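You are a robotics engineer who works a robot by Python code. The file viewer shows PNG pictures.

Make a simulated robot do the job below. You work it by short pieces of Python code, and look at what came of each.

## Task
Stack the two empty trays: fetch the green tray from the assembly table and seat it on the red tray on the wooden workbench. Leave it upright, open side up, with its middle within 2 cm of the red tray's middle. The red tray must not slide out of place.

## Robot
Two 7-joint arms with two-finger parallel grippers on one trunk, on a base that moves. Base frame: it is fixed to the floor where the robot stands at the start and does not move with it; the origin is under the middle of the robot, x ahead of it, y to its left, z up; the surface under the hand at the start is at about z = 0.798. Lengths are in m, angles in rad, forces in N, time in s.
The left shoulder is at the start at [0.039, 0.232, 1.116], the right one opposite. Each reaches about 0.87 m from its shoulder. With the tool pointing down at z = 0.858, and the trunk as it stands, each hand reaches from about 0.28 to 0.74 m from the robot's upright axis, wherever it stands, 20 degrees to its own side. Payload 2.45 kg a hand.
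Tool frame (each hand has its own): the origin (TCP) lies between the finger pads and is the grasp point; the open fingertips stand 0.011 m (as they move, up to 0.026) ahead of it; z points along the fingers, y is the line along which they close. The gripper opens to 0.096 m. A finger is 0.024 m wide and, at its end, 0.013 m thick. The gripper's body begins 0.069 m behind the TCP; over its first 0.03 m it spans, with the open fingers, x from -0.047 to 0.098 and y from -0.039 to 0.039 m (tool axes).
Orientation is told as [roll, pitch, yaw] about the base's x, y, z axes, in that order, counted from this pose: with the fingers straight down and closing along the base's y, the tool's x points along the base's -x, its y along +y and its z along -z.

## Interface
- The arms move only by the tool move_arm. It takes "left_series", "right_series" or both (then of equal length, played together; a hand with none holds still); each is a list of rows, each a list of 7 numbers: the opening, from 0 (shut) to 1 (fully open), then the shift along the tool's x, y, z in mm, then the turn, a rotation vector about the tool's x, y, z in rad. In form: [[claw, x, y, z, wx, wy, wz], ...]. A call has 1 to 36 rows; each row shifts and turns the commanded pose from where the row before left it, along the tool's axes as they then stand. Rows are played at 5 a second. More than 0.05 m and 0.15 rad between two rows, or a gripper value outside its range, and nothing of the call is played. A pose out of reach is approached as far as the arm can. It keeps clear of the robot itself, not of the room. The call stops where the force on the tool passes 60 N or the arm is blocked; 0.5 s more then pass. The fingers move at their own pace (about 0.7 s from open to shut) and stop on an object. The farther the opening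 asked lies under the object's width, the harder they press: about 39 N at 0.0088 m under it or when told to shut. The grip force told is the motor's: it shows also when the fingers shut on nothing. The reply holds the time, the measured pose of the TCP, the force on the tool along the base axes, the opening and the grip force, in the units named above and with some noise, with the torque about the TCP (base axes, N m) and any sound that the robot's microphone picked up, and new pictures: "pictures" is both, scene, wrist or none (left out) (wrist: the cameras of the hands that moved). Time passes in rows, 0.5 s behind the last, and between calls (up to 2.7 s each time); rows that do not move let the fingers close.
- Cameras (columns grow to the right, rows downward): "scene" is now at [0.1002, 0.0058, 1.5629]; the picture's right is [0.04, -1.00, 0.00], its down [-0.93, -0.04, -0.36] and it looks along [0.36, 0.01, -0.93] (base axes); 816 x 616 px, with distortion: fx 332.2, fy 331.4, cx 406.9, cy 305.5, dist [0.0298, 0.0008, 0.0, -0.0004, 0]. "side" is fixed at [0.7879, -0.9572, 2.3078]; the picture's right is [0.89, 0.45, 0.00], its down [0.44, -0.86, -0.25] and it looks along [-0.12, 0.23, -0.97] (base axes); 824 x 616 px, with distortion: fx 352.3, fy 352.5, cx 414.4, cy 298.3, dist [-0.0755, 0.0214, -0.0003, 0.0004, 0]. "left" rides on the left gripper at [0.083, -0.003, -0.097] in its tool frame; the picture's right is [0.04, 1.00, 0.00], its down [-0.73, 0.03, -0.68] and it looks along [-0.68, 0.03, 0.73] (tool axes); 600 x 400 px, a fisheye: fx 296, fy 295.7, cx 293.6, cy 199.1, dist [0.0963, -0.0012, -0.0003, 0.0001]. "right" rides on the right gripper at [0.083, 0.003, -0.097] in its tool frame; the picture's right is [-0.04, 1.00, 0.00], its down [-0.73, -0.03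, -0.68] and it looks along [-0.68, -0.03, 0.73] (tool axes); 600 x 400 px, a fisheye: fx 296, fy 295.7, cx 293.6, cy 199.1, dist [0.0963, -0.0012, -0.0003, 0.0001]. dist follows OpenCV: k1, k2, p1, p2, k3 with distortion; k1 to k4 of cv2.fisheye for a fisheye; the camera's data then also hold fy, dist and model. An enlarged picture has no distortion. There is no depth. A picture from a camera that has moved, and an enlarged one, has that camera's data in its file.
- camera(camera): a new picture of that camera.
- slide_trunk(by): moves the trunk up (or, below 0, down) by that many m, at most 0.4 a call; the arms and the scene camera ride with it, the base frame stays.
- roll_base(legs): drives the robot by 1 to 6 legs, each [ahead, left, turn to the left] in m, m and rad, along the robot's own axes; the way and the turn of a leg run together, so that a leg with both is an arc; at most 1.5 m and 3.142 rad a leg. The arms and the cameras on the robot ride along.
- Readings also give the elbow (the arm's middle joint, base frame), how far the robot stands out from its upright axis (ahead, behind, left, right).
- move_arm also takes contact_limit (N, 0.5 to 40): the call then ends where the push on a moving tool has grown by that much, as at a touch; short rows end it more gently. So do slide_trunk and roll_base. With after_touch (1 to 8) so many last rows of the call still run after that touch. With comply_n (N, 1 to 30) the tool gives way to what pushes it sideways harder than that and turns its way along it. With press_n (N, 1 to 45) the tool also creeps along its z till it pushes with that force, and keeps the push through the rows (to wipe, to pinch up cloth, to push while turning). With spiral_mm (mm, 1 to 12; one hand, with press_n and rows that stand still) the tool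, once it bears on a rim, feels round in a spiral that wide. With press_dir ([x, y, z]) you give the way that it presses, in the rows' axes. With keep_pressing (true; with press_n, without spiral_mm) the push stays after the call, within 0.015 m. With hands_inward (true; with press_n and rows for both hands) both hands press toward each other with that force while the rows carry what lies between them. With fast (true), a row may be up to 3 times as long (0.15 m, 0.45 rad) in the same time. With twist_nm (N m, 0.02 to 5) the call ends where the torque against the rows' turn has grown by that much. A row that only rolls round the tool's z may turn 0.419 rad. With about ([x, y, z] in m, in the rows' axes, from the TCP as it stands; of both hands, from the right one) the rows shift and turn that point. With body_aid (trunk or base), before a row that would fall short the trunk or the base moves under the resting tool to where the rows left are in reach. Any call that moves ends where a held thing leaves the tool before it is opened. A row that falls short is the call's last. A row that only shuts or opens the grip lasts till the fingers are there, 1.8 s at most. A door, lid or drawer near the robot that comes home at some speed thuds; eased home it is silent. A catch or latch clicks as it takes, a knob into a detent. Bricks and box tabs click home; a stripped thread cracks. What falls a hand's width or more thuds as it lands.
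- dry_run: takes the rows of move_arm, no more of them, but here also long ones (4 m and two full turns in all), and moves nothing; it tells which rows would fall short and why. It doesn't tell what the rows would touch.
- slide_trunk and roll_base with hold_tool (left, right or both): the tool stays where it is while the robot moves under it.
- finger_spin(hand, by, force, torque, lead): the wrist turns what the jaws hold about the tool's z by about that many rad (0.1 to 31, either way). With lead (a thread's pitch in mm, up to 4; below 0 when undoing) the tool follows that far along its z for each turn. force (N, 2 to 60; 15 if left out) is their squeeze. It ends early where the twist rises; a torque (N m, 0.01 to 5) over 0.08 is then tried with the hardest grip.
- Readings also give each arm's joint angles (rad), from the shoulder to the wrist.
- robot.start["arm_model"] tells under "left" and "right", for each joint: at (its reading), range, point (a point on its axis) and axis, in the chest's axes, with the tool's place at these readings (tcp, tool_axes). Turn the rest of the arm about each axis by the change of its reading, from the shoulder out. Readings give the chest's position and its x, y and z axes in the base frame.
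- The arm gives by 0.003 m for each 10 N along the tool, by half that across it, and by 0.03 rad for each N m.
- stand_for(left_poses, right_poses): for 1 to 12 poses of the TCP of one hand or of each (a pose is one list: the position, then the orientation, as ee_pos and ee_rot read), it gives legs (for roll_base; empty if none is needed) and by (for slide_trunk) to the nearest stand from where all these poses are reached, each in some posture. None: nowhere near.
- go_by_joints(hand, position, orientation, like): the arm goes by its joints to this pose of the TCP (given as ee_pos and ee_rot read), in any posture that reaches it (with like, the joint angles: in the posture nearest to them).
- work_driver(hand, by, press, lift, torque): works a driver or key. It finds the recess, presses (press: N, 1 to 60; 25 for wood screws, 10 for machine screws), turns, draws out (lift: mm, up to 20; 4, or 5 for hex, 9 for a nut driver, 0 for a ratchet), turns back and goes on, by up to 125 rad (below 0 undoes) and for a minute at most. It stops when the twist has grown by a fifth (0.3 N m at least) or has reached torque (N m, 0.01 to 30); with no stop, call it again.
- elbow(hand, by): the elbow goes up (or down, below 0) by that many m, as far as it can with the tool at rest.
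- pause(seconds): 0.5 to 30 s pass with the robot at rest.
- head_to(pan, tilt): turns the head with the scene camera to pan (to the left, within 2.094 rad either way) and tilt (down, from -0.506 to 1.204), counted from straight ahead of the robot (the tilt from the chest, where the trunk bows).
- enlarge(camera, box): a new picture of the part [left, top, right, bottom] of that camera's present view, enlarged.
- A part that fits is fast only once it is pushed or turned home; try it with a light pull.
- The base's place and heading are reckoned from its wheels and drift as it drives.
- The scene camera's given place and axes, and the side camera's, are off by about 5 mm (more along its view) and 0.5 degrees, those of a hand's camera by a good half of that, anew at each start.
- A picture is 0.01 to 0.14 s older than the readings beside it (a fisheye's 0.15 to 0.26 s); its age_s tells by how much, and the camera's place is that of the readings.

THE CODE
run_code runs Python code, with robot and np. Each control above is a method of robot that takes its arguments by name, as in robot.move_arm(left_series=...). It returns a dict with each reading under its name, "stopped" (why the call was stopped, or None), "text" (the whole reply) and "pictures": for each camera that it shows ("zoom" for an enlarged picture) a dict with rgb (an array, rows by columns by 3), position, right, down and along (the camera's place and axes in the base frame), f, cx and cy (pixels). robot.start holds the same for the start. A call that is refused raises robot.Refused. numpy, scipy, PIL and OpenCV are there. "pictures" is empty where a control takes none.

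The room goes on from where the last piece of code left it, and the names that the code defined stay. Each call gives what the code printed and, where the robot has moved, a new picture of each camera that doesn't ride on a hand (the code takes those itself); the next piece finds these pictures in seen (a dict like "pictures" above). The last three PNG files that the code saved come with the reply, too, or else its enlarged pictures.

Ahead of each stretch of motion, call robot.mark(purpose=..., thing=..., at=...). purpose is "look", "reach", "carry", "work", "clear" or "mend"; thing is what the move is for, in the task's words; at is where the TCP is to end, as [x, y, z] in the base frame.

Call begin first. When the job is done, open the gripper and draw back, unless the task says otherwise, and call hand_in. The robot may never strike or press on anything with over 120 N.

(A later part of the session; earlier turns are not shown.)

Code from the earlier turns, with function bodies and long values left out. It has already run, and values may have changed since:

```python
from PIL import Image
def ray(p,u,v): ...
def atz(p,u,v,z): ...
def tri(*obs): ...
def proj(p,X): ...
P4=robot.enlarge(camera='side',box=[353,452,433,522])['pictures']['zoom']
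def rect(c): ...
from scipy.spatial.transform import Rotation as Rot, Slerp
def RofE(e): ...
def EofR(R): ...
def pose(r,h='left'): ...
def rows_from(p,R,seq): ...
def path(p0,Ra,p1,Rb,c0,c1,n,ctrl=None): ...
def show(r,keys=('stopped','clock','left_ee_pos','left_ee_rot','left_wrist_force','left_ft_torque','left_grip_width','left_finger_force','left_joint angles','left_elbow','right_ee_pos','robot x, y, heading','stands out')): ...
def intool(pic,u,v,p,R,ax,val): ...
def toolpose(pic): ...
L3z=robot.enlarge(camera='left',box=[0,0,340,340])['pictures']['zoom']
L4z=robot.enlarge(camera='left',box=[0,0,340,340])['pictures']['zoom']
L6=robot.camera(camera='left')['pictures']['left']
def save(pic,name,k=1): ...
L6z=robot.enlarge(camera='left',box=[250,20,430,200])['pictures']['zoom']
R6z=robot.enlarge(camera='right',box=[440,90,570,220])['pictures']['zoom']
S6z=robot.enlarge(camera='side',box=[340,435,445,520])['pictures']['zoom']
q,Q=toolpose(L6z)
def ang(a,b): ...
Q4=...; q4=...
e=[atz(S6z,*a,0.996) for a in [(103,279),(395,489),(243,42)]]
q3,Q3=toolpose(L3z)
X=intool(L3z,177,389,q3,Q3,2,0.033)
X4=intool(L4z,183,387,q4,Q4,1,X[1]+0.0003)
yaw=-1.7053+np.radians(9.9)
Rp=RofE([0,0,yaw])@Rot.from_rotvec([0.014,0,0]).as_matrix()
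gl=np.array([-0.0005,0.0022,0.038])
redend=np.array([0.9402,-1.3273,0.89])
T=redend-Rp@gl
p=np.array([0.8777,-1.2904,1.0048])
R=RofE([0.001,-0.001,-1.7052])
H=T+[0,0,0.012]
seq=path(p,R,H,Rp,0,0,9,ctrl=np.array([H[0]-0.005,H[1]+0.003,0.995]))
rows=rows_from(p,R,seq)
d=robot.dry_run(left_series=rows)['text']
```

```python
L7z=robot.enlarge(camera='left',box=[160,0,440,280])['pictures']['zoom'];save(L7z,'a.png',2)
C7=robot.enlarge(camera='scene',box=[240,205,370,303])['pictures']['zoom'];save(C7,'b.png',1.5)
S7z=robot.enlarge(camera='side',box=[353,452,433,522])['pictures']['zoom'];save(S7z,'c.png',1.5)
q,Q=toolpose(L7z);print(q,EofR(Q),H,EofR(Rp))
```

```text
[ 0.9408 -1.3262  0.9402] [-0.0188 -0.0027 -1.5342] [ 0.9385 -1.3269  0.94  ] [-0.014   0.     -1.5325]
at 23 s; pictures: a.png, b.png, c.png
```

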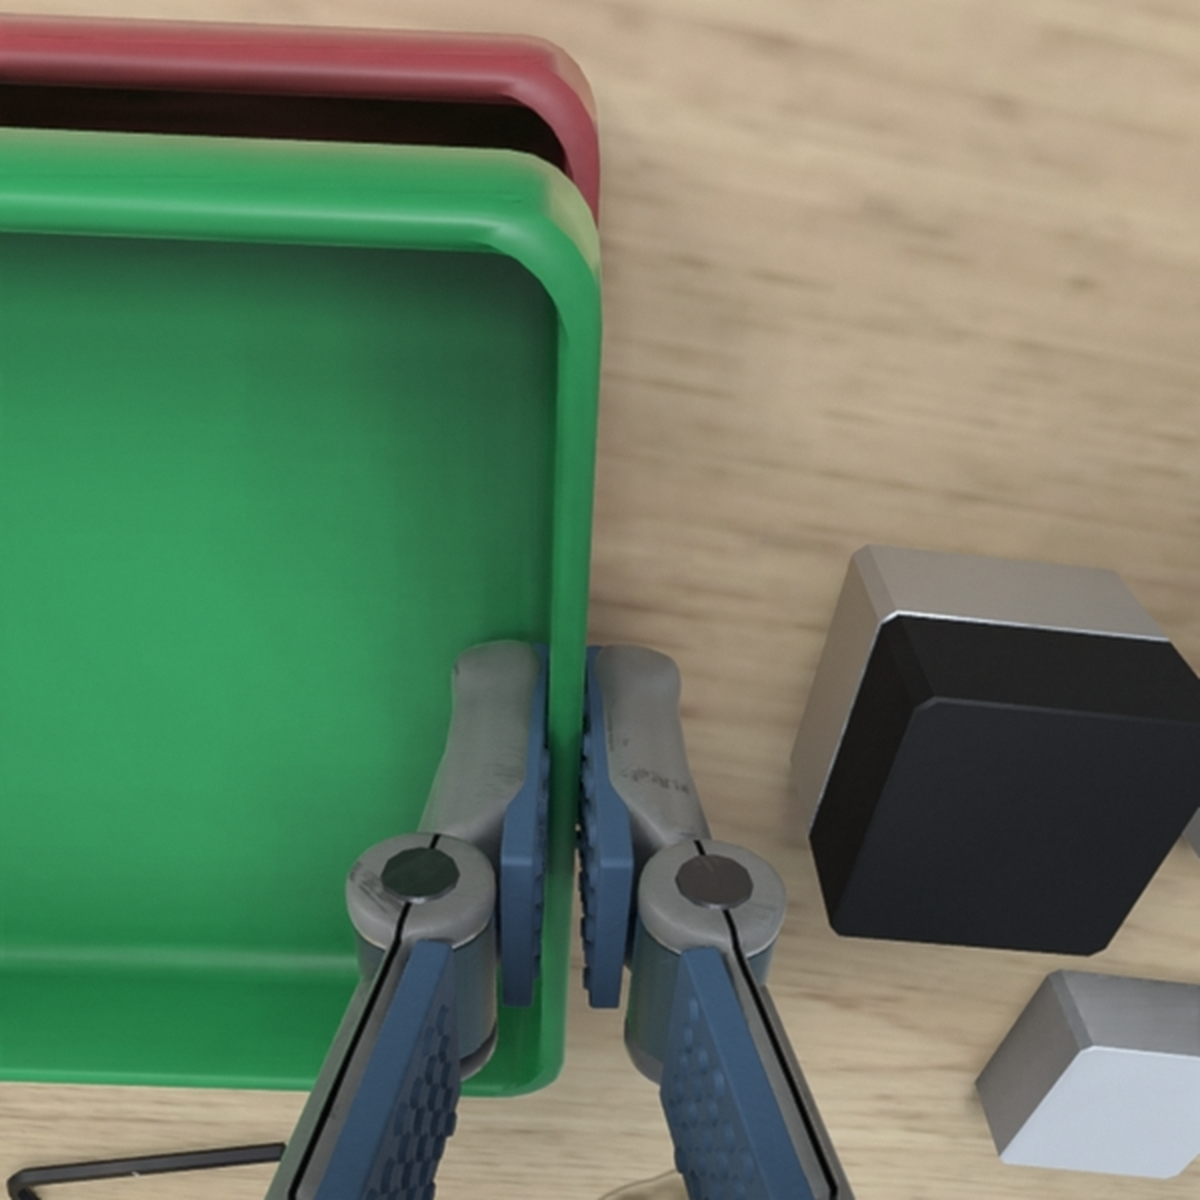

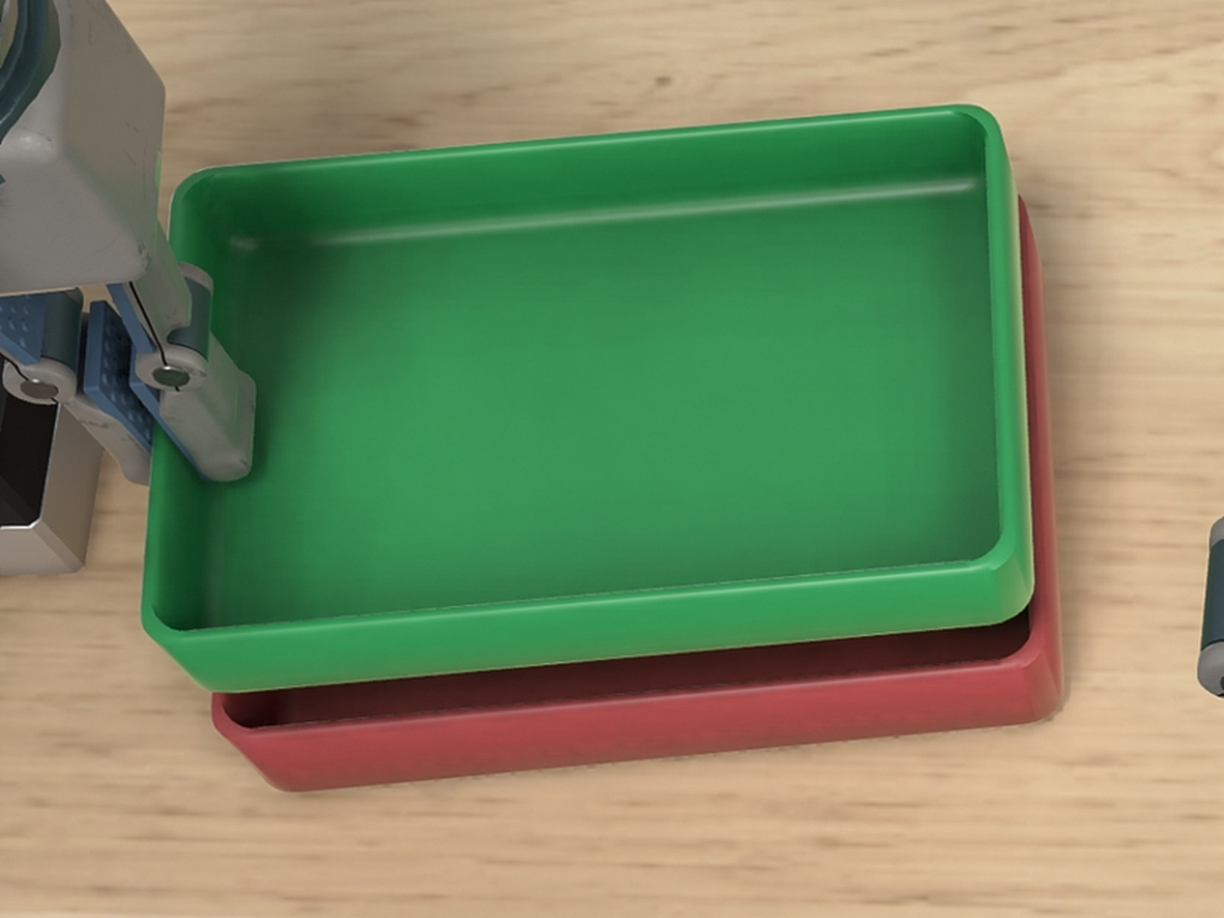

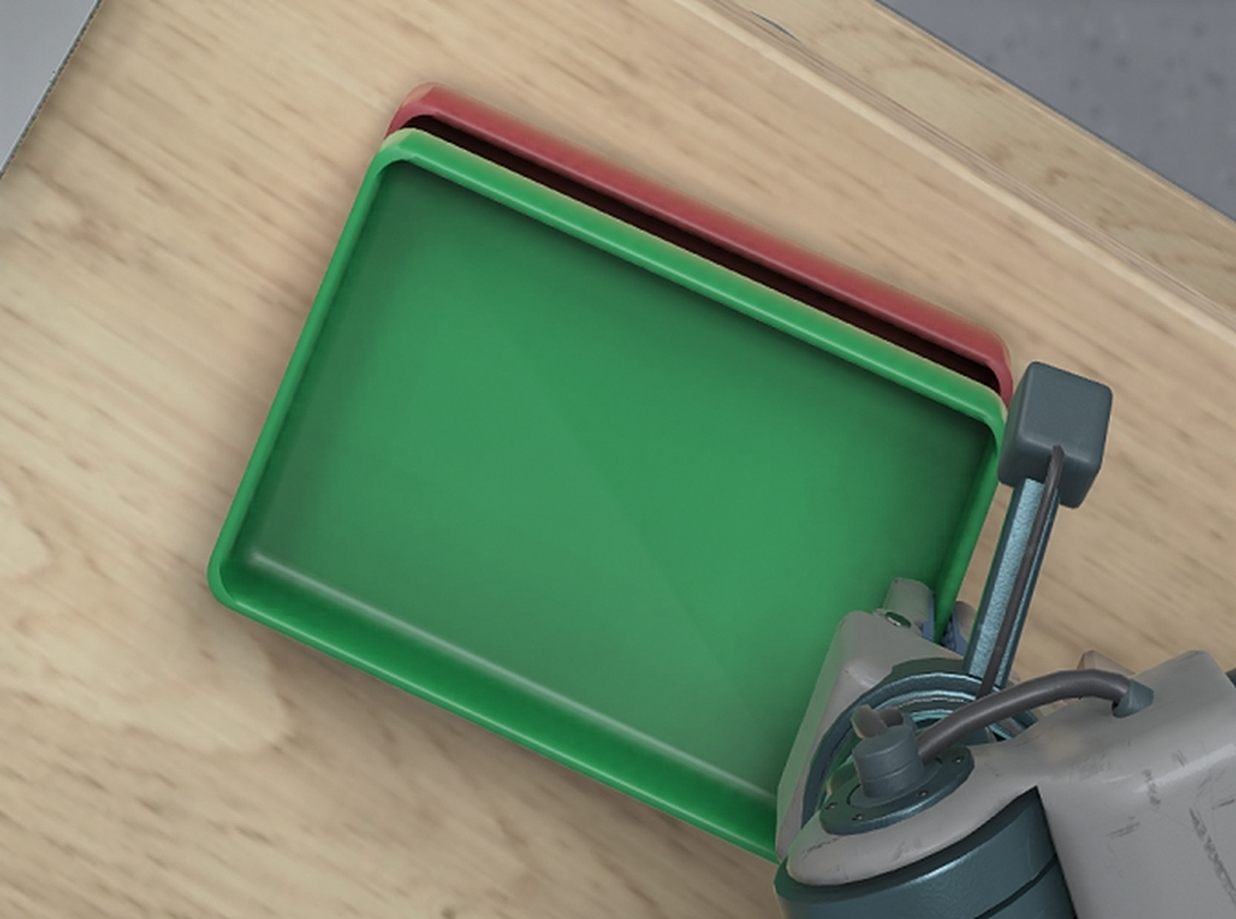

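```python
def loc(X,c,a):
    d=X[:2]-c[:2];return np.round(np.array([d@[np.cos(a),np.sin(a)],d@[-np.sin(a),np.cos(a)]])*1000,1)
# left camera
a0=np.radians(2.5);c0=np.array([0.9402,-1.3273])
zg=q[2]-0.008
print('L red end outer',loc(atz(L7z,599.5/2,170/2,0.889),c0,a0),'near inner',[loc(atz(L7z,a/2,b/2,0.89),c0,a0) for a,b in [(0,85),(500,104)]])
print('L green end outer',[loc(atz(L7z,a/2,b/2,zg-.001),c0,a0) for a,b in [(602,320),(564,1060)]],'near inner',[loc(atz(L7z,a/2,b/2,zg),c0,a0) for a,b in [(0,232),(490,252)]],'far outer',loc(atz(L7z,250,548,zg),c0,a0))
# side camera
a1=np.radians(5.0);c1=np.array([0.8775,-1.3109])
def edge(pic,a,b,kind,n=25,w=8):
    from scipy.ndimage import map_coordinates,gaussian_filter
    im=pic['rgb'].astype(float)
    F={'g':im[...,1]-im[...,0],'r':im[...,0]-1.3*im[...,1],'v':im.sum(2)}[kind];F=gaussian_filter(F,0.8)
    a=np.array(a,float);b=np.array(b,float);t=(b-a)/np.linalg.norm(b-a);nn=np.array([-t[1],t[0]]);out=[]
    s=np.arange(-w,w+.01,0.1)
    for k in np.linspace(0,1,n):
        P=a+(b-a)*k+s[:,None]*nn;v=map_coordinates(F,[P[:,1],P[:,0]],order=3);g=np.abs(np.gradient(v));out.append(P[np.argmax(g)])
    return np.array(out)
def meas(name,pic,a,b,kind,z,c,an,w=5):
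    E=np.array([loc(atz(pic,*e,z),c,an) for e in edge(pic,a,b,kind,w=w)])
    i=0 if np.ptp(E[:,0])<np.ptp(E[:,1]) else 1
    k=np.polyfit(E[:,1-i],E[:,i],1);print(name,'xy'[i],'=%.1f'%k[1],'slope deg %.2f'%np.degrees(k[0]),'rms %.2f'%np.std(E[:,i]-np.polyval(k,E[:,1-i])))
meas('S red -x',P4,(255,92),(153,355),'r',0.889,c1,a1)
meas('S red +x',P4,(671,275),(574,550),'r',0.889,c1,a1)
meas('S red far',P4,(170,394),(540,563),'r',0.889,c1,a1)
meas('S red near inner',P4,(295,80),(650,239),'v',0.889,c1,a1,3)
meas('S green -x',S7z,(368/1.5,172/1.5),(213/1.5,555/1.5),'g',zg-.001,c1,a1)
meas('S green +x',S7z,(996/1.5,480/1.5),(952/1.5,605/1.5),'g',zg-.001,c1,a1)
meas('S green far',S7z,(235/1.5,611/1.5),(765/1.5,857/1.5),'g',zg-.001,c1,a1)
meas('S green near inner',S7z,(420/1.5,163/1.5),(975/1.5,420/1.5),'v',zg-.001,c1,a1,3)
L8z=robot.enlarge(camera='left',box=[245,0,345,100])['pictures']['zoom'];save(L8z,'a.png',1.5)
R8z=robot.enlarge(camera='right',box=[380,95,560,235])['pictures']['zoom'];save(R8z,'b.png',2)
q8,Q8=toolpose(L8z);print(q8,EofR(Q8))
```

```text
L red end outer [ 1.7 61. ] near inner [array([-66.4,  66.8]), array([-9.9, 67.1])]
L green end outer [array([ 2.1, 56.3]), array([  1.9, -54.6])] near inner [array([-50.8,  61.6]), array([-8.1, 61.6])] far outer [ -8.5 -63.8]
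S red -x x =-101.4 slope deg 0.33 rms 0.04
S red +x x =100.1 slope deg 0.33 rms 0.03
S red far y =-70.1 slope deg -0.37 rms 0.04
S red near inner y =67.8 slope deg -0.28 rms 0.88
S green -x x =-101.4 slope deg 0.46 rms 0.03
S green +x x =99.7 slope deg 0.43 rms 0.06
S green far y =-64.6 slope deg -0.54 rms 0.05
S green near inner y =62.2 slope deg -0.83 rms 0.57
[ 0.9408 -1.3262  0.9402] [-0.0188 -0.0027 -1.5342]
at 23 s; pictures: a.png, b.png
```

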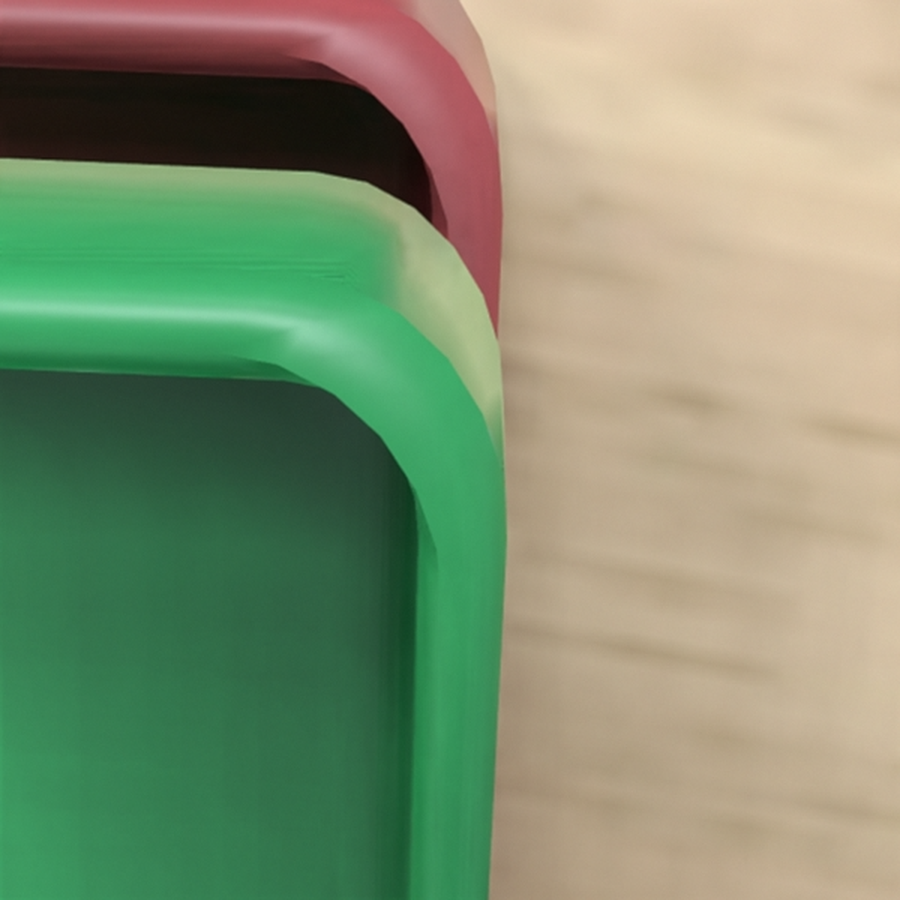

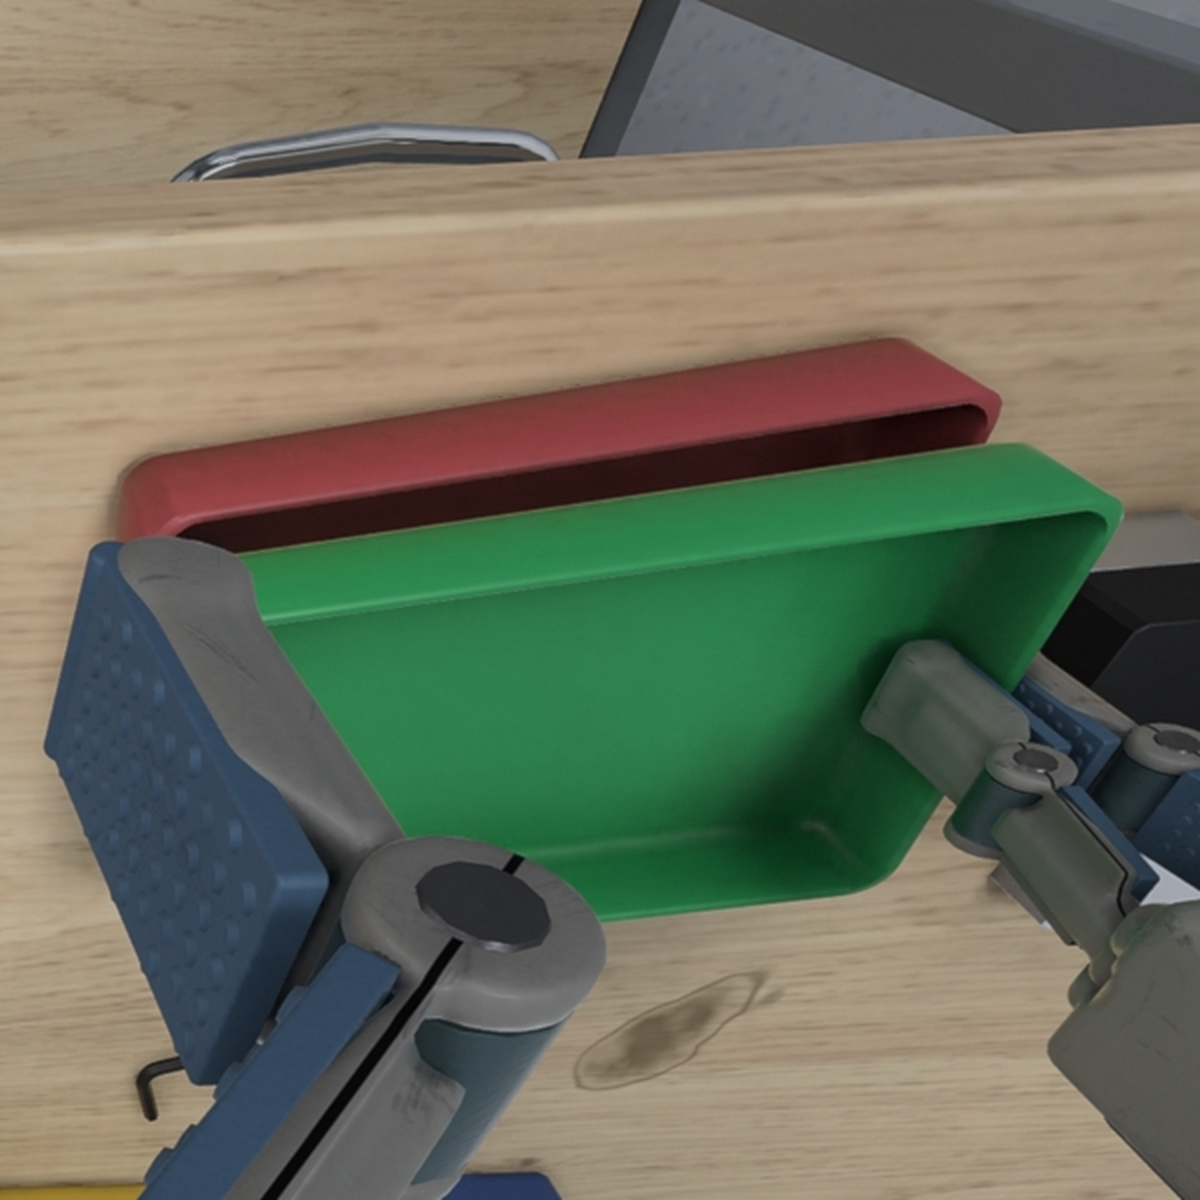

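```python
robot.mark(purpose='carry',thing='green tray',at=[0.9405,-1.3262,0.928])
dn=Q.T@np.array([0,0,-1.])
rows=[[0,*map(float,dn*s),0,0,0] for s in (3,3,2,1.5,1,1,0.8,0.8,0.8,0.8,0.8)]
last=robot.move_arm(left_series=rows,contact_limit=2.5);print(last['text'])
L9z=robot.enlarge(camera='left',box=[245,0,345,100])['pictures']['zoom'];save(L9z,'a.png',1.5)
C9=robot.enlarge(camera='scene',box=[240,205,370,303])['pictures']['zoom'];save(C9,'b.png',1.5)
S9z=robot.enlarge(camera='side',box=[353,452,433,522])['pictures']['zoom'];save(S9z,'c.png',1.5)
q,Q=toolpose(L9z);print(q,EofR(Q))
```

```text
clock: 24.8
left_ee_pos: [0.943, -1.3256, 0.9291]
left_ee_rot: [-0.017, -0.002, -1.533]
left_wrist_force: [0.0, 0.6, -0.2]
left_ft_torque: [-0.09, -0.15, 0.02]
left_grip_width: 0.0038
left_finger_force: 37.2
left_joint angles: [1.522, 1.161, -1.33, 1.868, -1.585, 1.681, -2.302]
left_elbow: [1.1461, -1.0799, 1.1]
right_ee_pos: [0.61, -1.1388, 1.1075]
right_ee_rot: [-0.002, 0.001, -1.673]
right_wrist_force: [-0.2, 0.3, -1.1]
right_ft_torque: [0.02, -0.03, 0.01]
right_grip_width: 0.0957
right_finger_force: 0.0
right_joint angles: [2.061, 0.304, -1.332, 1.99, -1.072, 1.723, -1.368]
right_elbow: [0.2966, -1.1382, 1.2551]
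left joints allow a turn about the tool's z of: [0.698, -5.236]
trunk travel left (down, up): [-0.285, 0.282]
robot x, y, heading: [0.631, -0.8255, -1.675]
stands out: [0.52, 0.303, 0.611, 0.366]
chest position: [0.6366, -0.8471, 1.1168]
chest axes: [[-0.1018, -0.9904, -0.0933], [0.9948, -0.102, -0.0022], [-0.0073, -0.093, 0.9956]]
head pan, tilt: [0.04, 1.201]
stopped in row 7 (left hand): the force on the tool changed by as much as was asked; the commanded pose now lies on the row's line, as far along as the tool got
[ 0.9423 -1.3263  0.9295] [-0.0166 -0.0033 -1.5322]
at 25 s; pictures: scene, side, a.png, b.png, c.png
```

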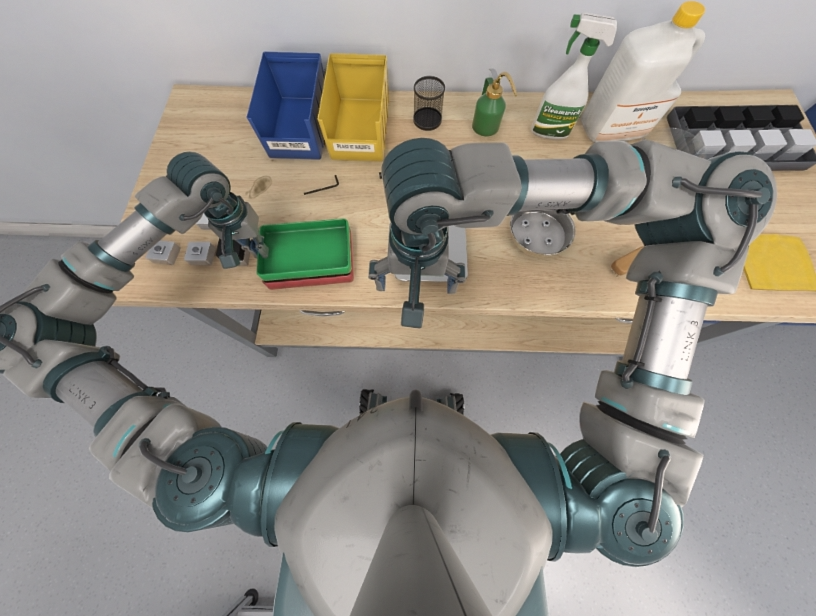

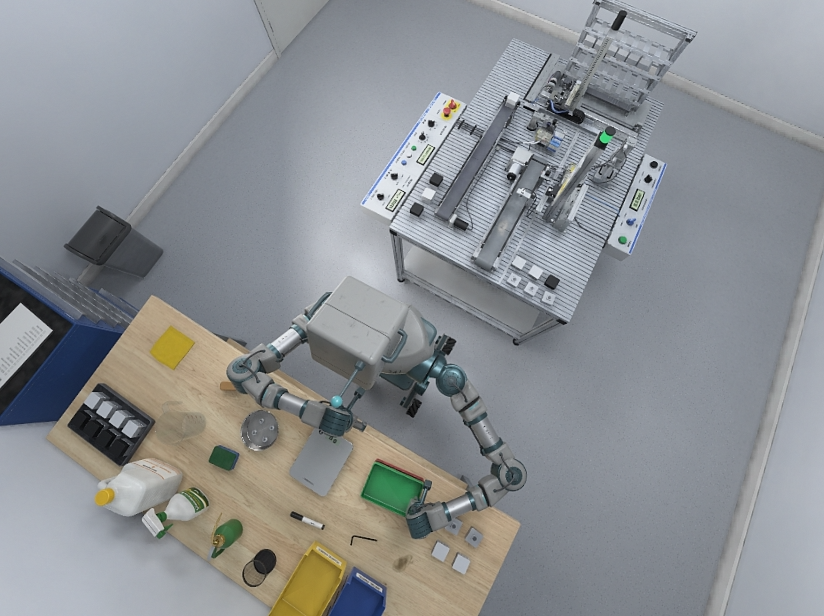

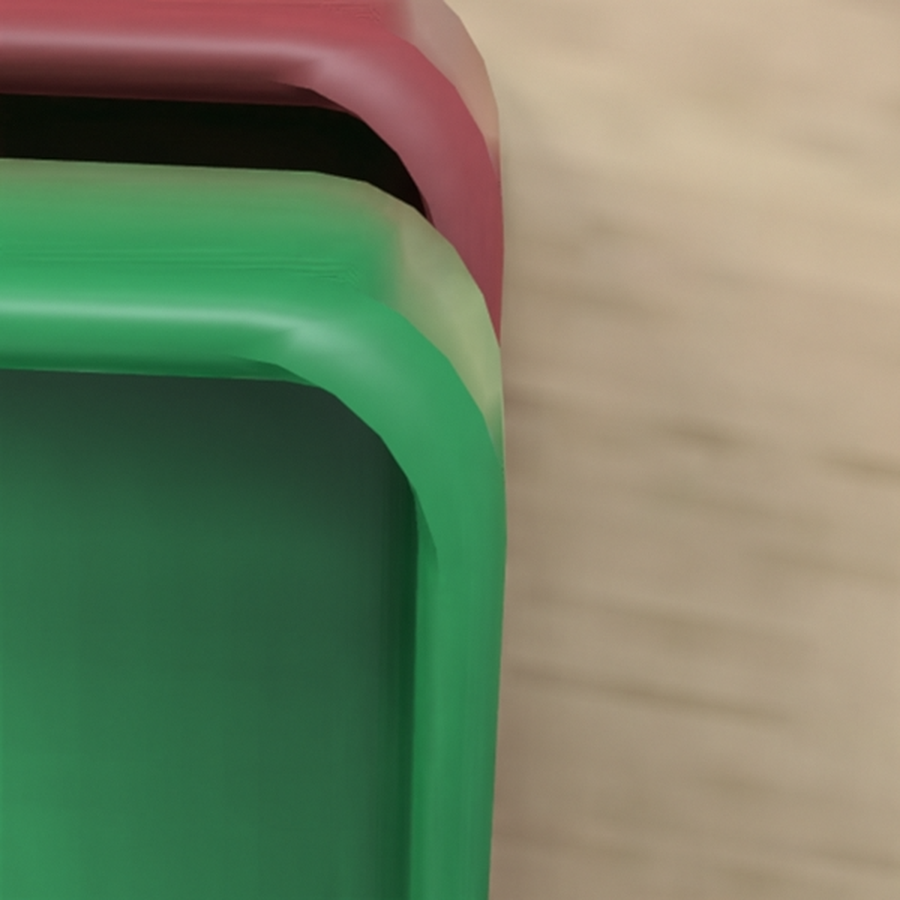

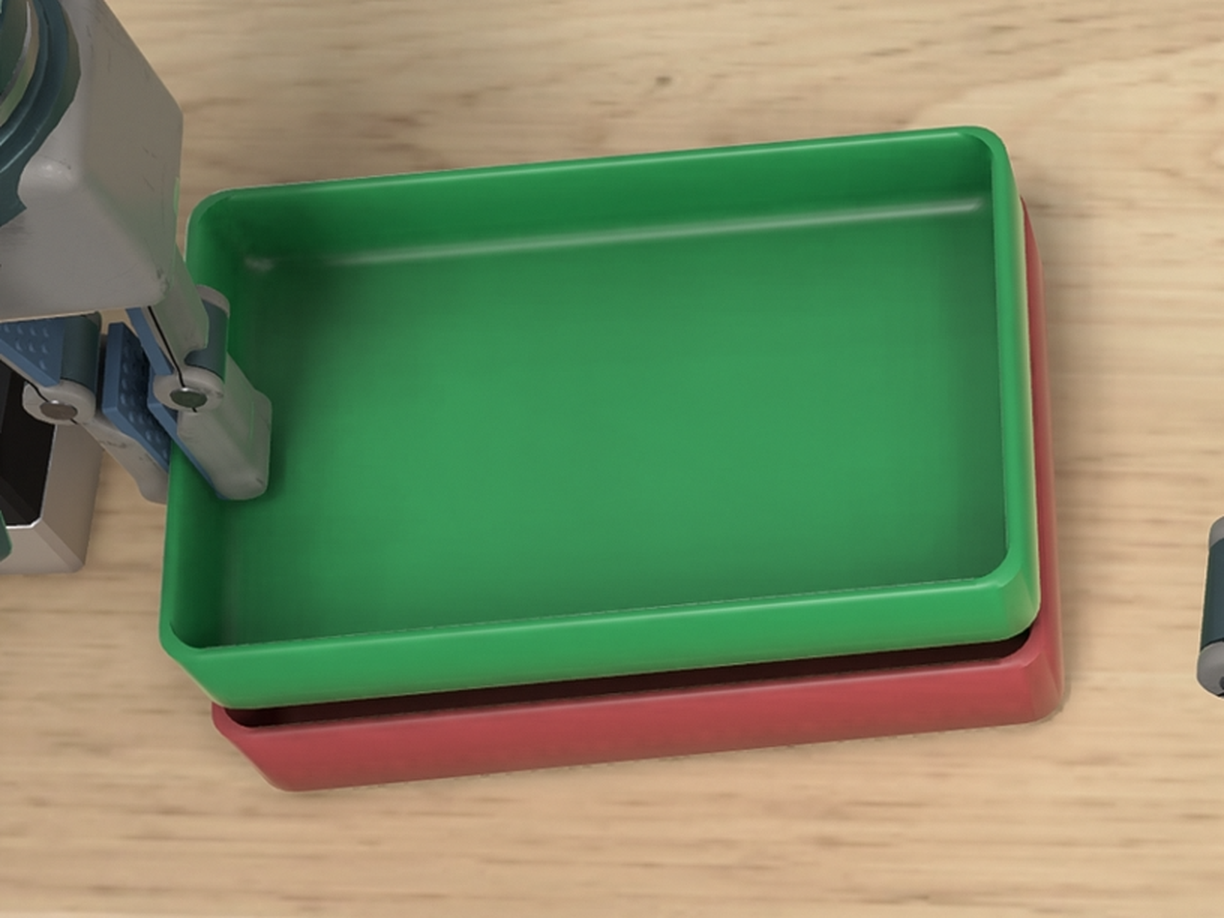

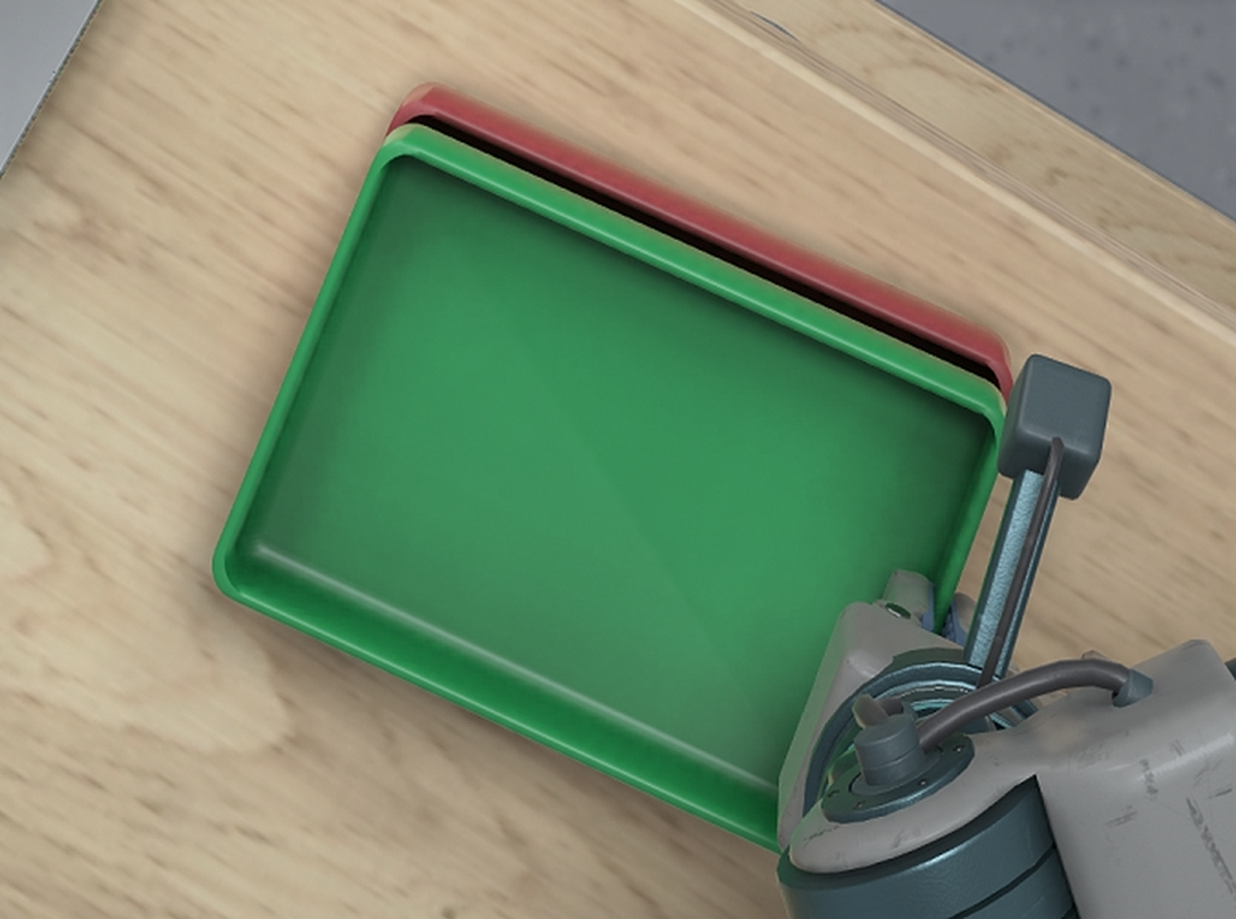

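```python
C9a=robot.enlarge(camera='scene',box=[250,262,290,292])['pictures']['zoom'];save(C9a,'a.png',1.2)
C9b=robot.enlarge(camera='scene',box=[325,255,365,285])['pictures']['zoom'];save(C9b,'b.png',1.2)
R9=robot.enlarge(camera='right',box=[500,105,560,165])['pictures']['zoom'];save(R9,'c.png',1.5)
def prof(pic,u,v0,v1):
    im=pic['rgb'].astype(float)[v0:v1,u-2:u+3].mean(1);g=np.linalg.norm(np.gradient(im,axis=0),axis=1)
    from scipy.signal import find_peaks
    out=[]
    for i in find_peaks(g,height=8,distance=3)[0]:
        dd=0.5*(g[i-1]-g[i+1])/(g[i-1]-2*g[i]+g[i+1]);out.append((round(float(v0+i+dd),1),int(g[i])))
    return out
print('C9',prof(C9,220,400,540),prof(C9,630,370,500))
print('C7',prof(C7,220,400,540),prof(C7,630,360,500))
print('L9',prof(L9z,60,0,300),'L8',prof(L8z,60,0,300))
print('S9',prof(S9z,330,50,160),prof(S9z,630,190,300))
```

```text
C9 [(423.5, 16), (428.3, 20), (431.3, 15), (467.6, 48), (479.7, 24), (483.7, 29), (487.0, 8), (525.5, 28)] [(386.2, 29), (391.2, 42), (394.1, 34), (430.1, 68), (441.2, 25), (445.7, 50), (448.6, 18), (486.9, 42)]
C7 [(411.2, 14), (415.7, 22), (418.8, 14), (455.9, 68), (483.8, 27), (487.1, 8), (525.8, 37), (532.0, 8)] [(373.9, 28), (379.1, 46), (382.0, 32), (419.0, 92), (443.4, 21), (446.0, 45), (449.0, 22), (487.4, 36)]
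L9 [(30.3, 11), (35.6, 9), (64.2, 20), (107.4, 71), (200.9, 8), (211.1, 12), (247.9, 35)] L8 [(15.0, 14), (46.3, 18), (107.4, 96), (202.5, 9), (210.8, 14), (235.6, 8), (247.9, 38)]
S9 [(71.7, 13), (88.9, 15), (92.1, 40), (95.9, 30), (104.7, 73), (108.0, 9), (120.9, 26), (124.1, 32), (129.1, 29)] [(206.2, 15), (223.9, 17), (227.1, 37), (231.3, 25), (240.4, 71), (256.9, 25), (260.1, 32), (264.5, 28)]
at 25 s; pictures: a.png, b.png, c.png
```

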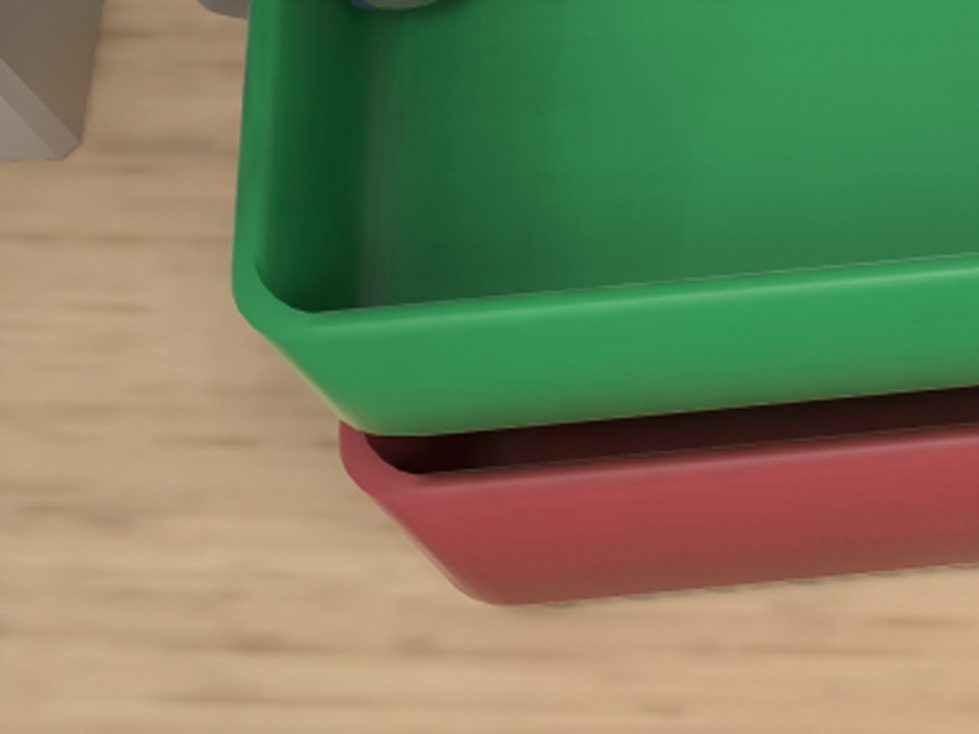

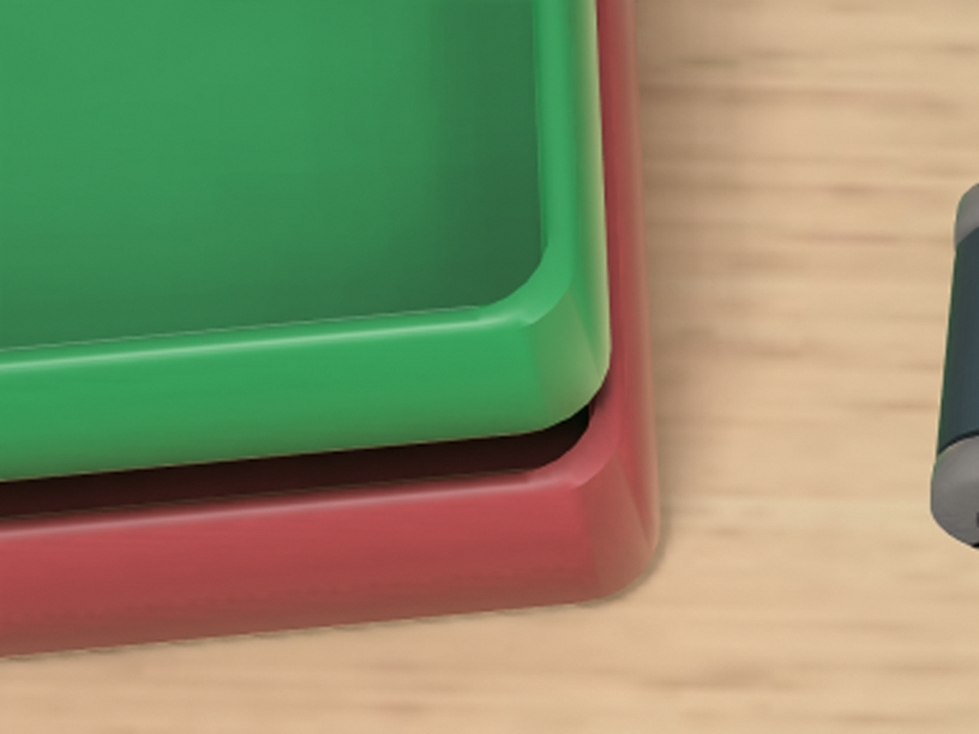

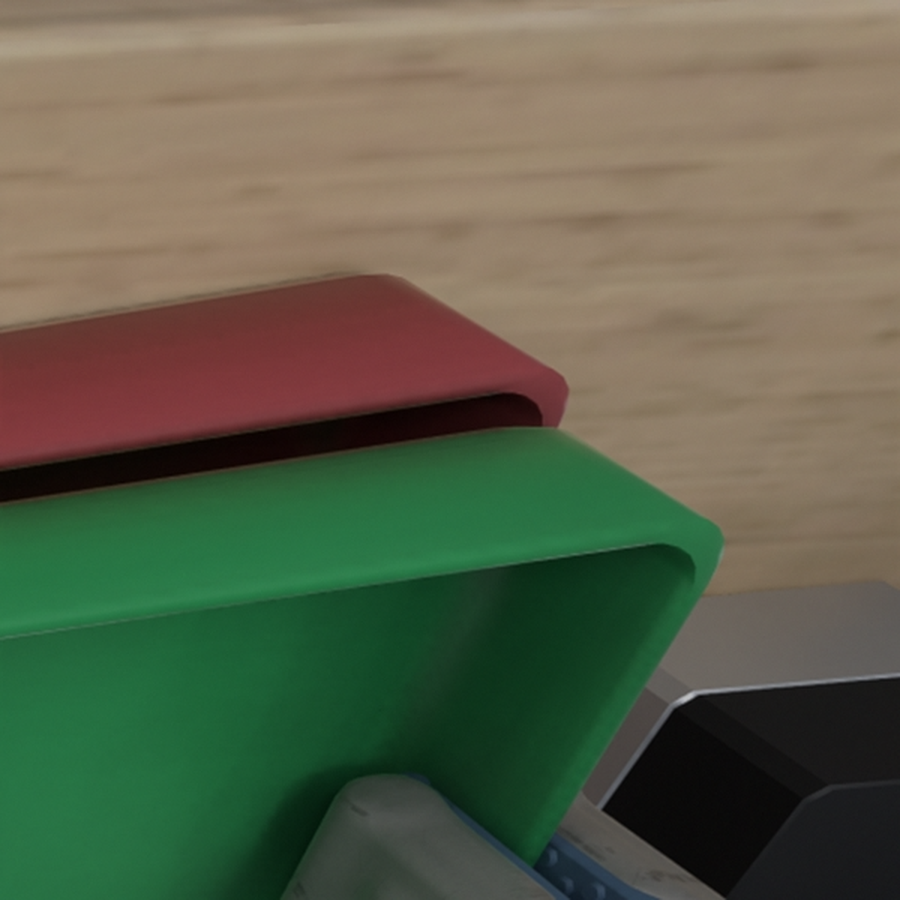

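```python
print(prof(R9,260,150,420))
def line2(obs):
    A=[];b=[]
    ny=np.array([-np.sin(a0),np.cos(a0),0])
    for pic,u,v in obs:
        o,d=ray(pic,u,v);oy=(o-np.r_[c0,0])@ny;dy=d@ny
        n=np.array([d[2],-dy]);n/=np.linalg.norm(n);A.append(n);b.append(n@[oy,o[2]])
    return np.linalg.lstsq(np.array(A),np.array(b),rcond=None)[0]*1000
pr=[v for v,g in prof(R9,220,150,420)];print(prof(R9,220,150,420))
print('red rim inner',line2([(L9z,60,64.2),(C9,220,479.7)]))
print('green bottom',line2([(L9z,60,107.4),(C9,220,467.6)]))
print('green rim inner',line2([(L9z,60,247.9),(C9,220,424.5)]))
near=lambda v:min(pr,key=lambda x:abs(x-v))
print('R: red rim inner',line2([(L9z,60,64.2),(R9,220,near(279))]),'green bottom',line2([(L9z,60,107.4),(R9,220,near(302))]),'green rim inner',line2([(L9z,60,247.9),(R9,220,near(393))]))
```

```text
[(182.9, 32), (269.3, 14), (273.2, 28), (295.1, 31), (388.0, 25)]
[(181.4, 14), (186.2, 20), (275.1, 11), (279.3, 29), (301.1, 31), (393.8, 16)]
red rim inner [ 65.2568 876.6192]
green bottom [ 62.9232 881.5844]
green rim inner [ 57.4331 903.7318]
R: red rim inner [ 66.5571 886.5136] green bottom [ 64.3893 891.2264] green rim inner [ 60.4583 917.2175]
at 25 s; pictures: none, as the robot has not moved
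```

```python
r=robot.pause(seconds=0.6);print(r['text'])
```

```text
clock: 25.4
left_ee_pos: [0.9429, -1.3256, 0.9291]
left_ee_rot: [-0.017, -0.002, -1.533]
left_wrist_force: [0.5, 0.4, -0.8]
left_mean force: [0.15, -0.03, -0.55]
left_ft_torque: [-0.03, -0.16, 0.0]
left_grip_width: 0.0038
left_finger_force: 36.7
left_joint angles: [1.522, 1.161, -1.33, 1.868, -1.585, 1.681, -2.302]
left_elbow: [1.1461, -1.0799, 1.1]
right_ee_pos: [0.61, -1.1388, 1.1075]
right_ee_rot: [-0.002, 0.001, -1.673]
right_wrist_force: [-0.1, 0.3, -0.8]
right_mean force: [0.0, 0.23, 0.37]
right_ft_torque: [0.01, 0.0, 0.0]
right_grip_width: 0.0957
right_finger_force: 0.1
right_joint angles: [2.061, 0.304, -1.332, 1.99, -1.072, 1.723, -1.368]
right_elbow: [0.2966, -1.1382, 1.2551]
trunk travel left (down, up): [-0.285, 0.282]
robot x, y, heading: [0.631, -0.8255, -1.675]
stands out: [0.52, 0.303, 0.611, 0.366]
chest position: [0.6366, -0.8471, 1.1168]
chest axes: [[-0.1018, -0.9904, -0.0933], [0.9948, -0.102, -0.0022], [-0.0073, -0.093, 0.9956]]
head pan, tilt: [0.04, 1.201]
at 25 s; pictures: scene, side
```

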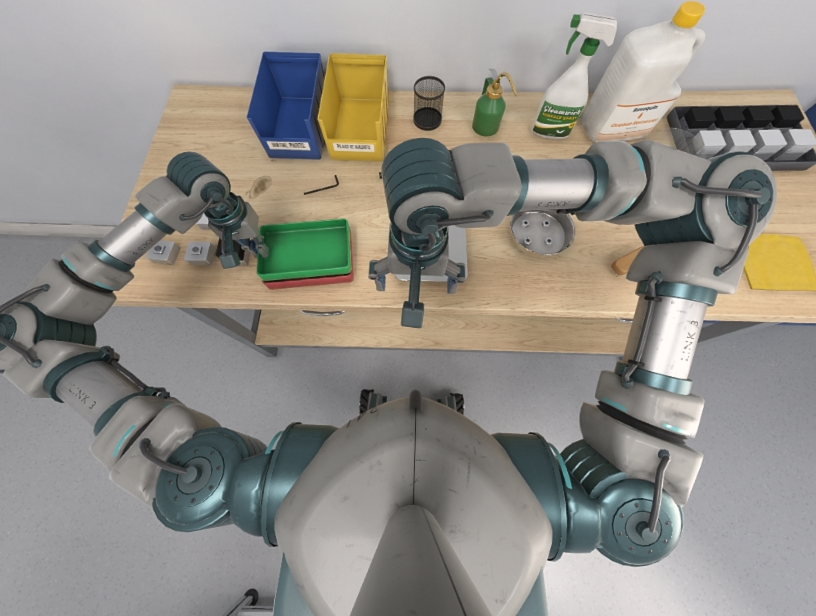

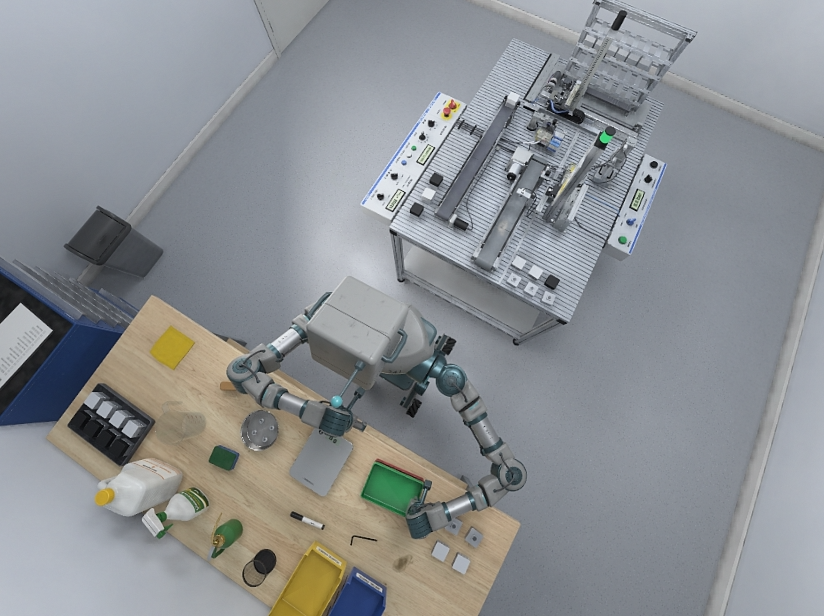

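```python
robot.mark(purpose='carry',thing='green tray',at=[0.9426,-1.3256,0.929])
rows=[[0,0,0,0.1,-0.006,0,0]]*3
last=robot.move_arm(left_series=rows,about=[0,0,0.02]);show(last)
L10=robot.enlarge(camera='left',box=[245,0,345,100])['pictures']['zoom'];save(L10,'a.png',1.5)
C10=robot.enlarge(camera='scene',box=[240,205,370,303])['pictures']['zoom'];save(C10,'b.png',1.5)
print('C10',prof(C10,220,400,540),prof(C10,630,370,500))
```

```text
stopped None
clock 26.0
left_ee_pos [0.9426, -1.3259, 0.9294]
left_ee_rot [-0.007, 0.003, -1.532]
left_wrist_force [0.2, 0.0, -0.3]
left_ft_torque [-0.1, 0.07, -0.04]
left_grip_width 0.0038
left_finger_force 36.6
left_joint angles [1.525, 1.152, -1.332, 1.864, -1.588, 1.693, -2.297]
left_elbow [1.1474, -1.0822, 1.1]
right_ee_pos [0.61, -1.1388, 1.1075]
robot x, y, heading [0.631, -0.8255, -1.675]
stands out [0.521, 0.303, 0.609, 0.366]
C10 [(422.4, 13), (426.8, 21), (429.8, 14), (466.4, 49), (479.2, 25), (483.6, 28), (525.1, 39)] [(384.8, 35), (389.8, 46), (429.0, 63), (441.2, 27), (445.6, 47), (486.8, 47)]
at 26 s; pictures: scene, side, a.png, b.png
```

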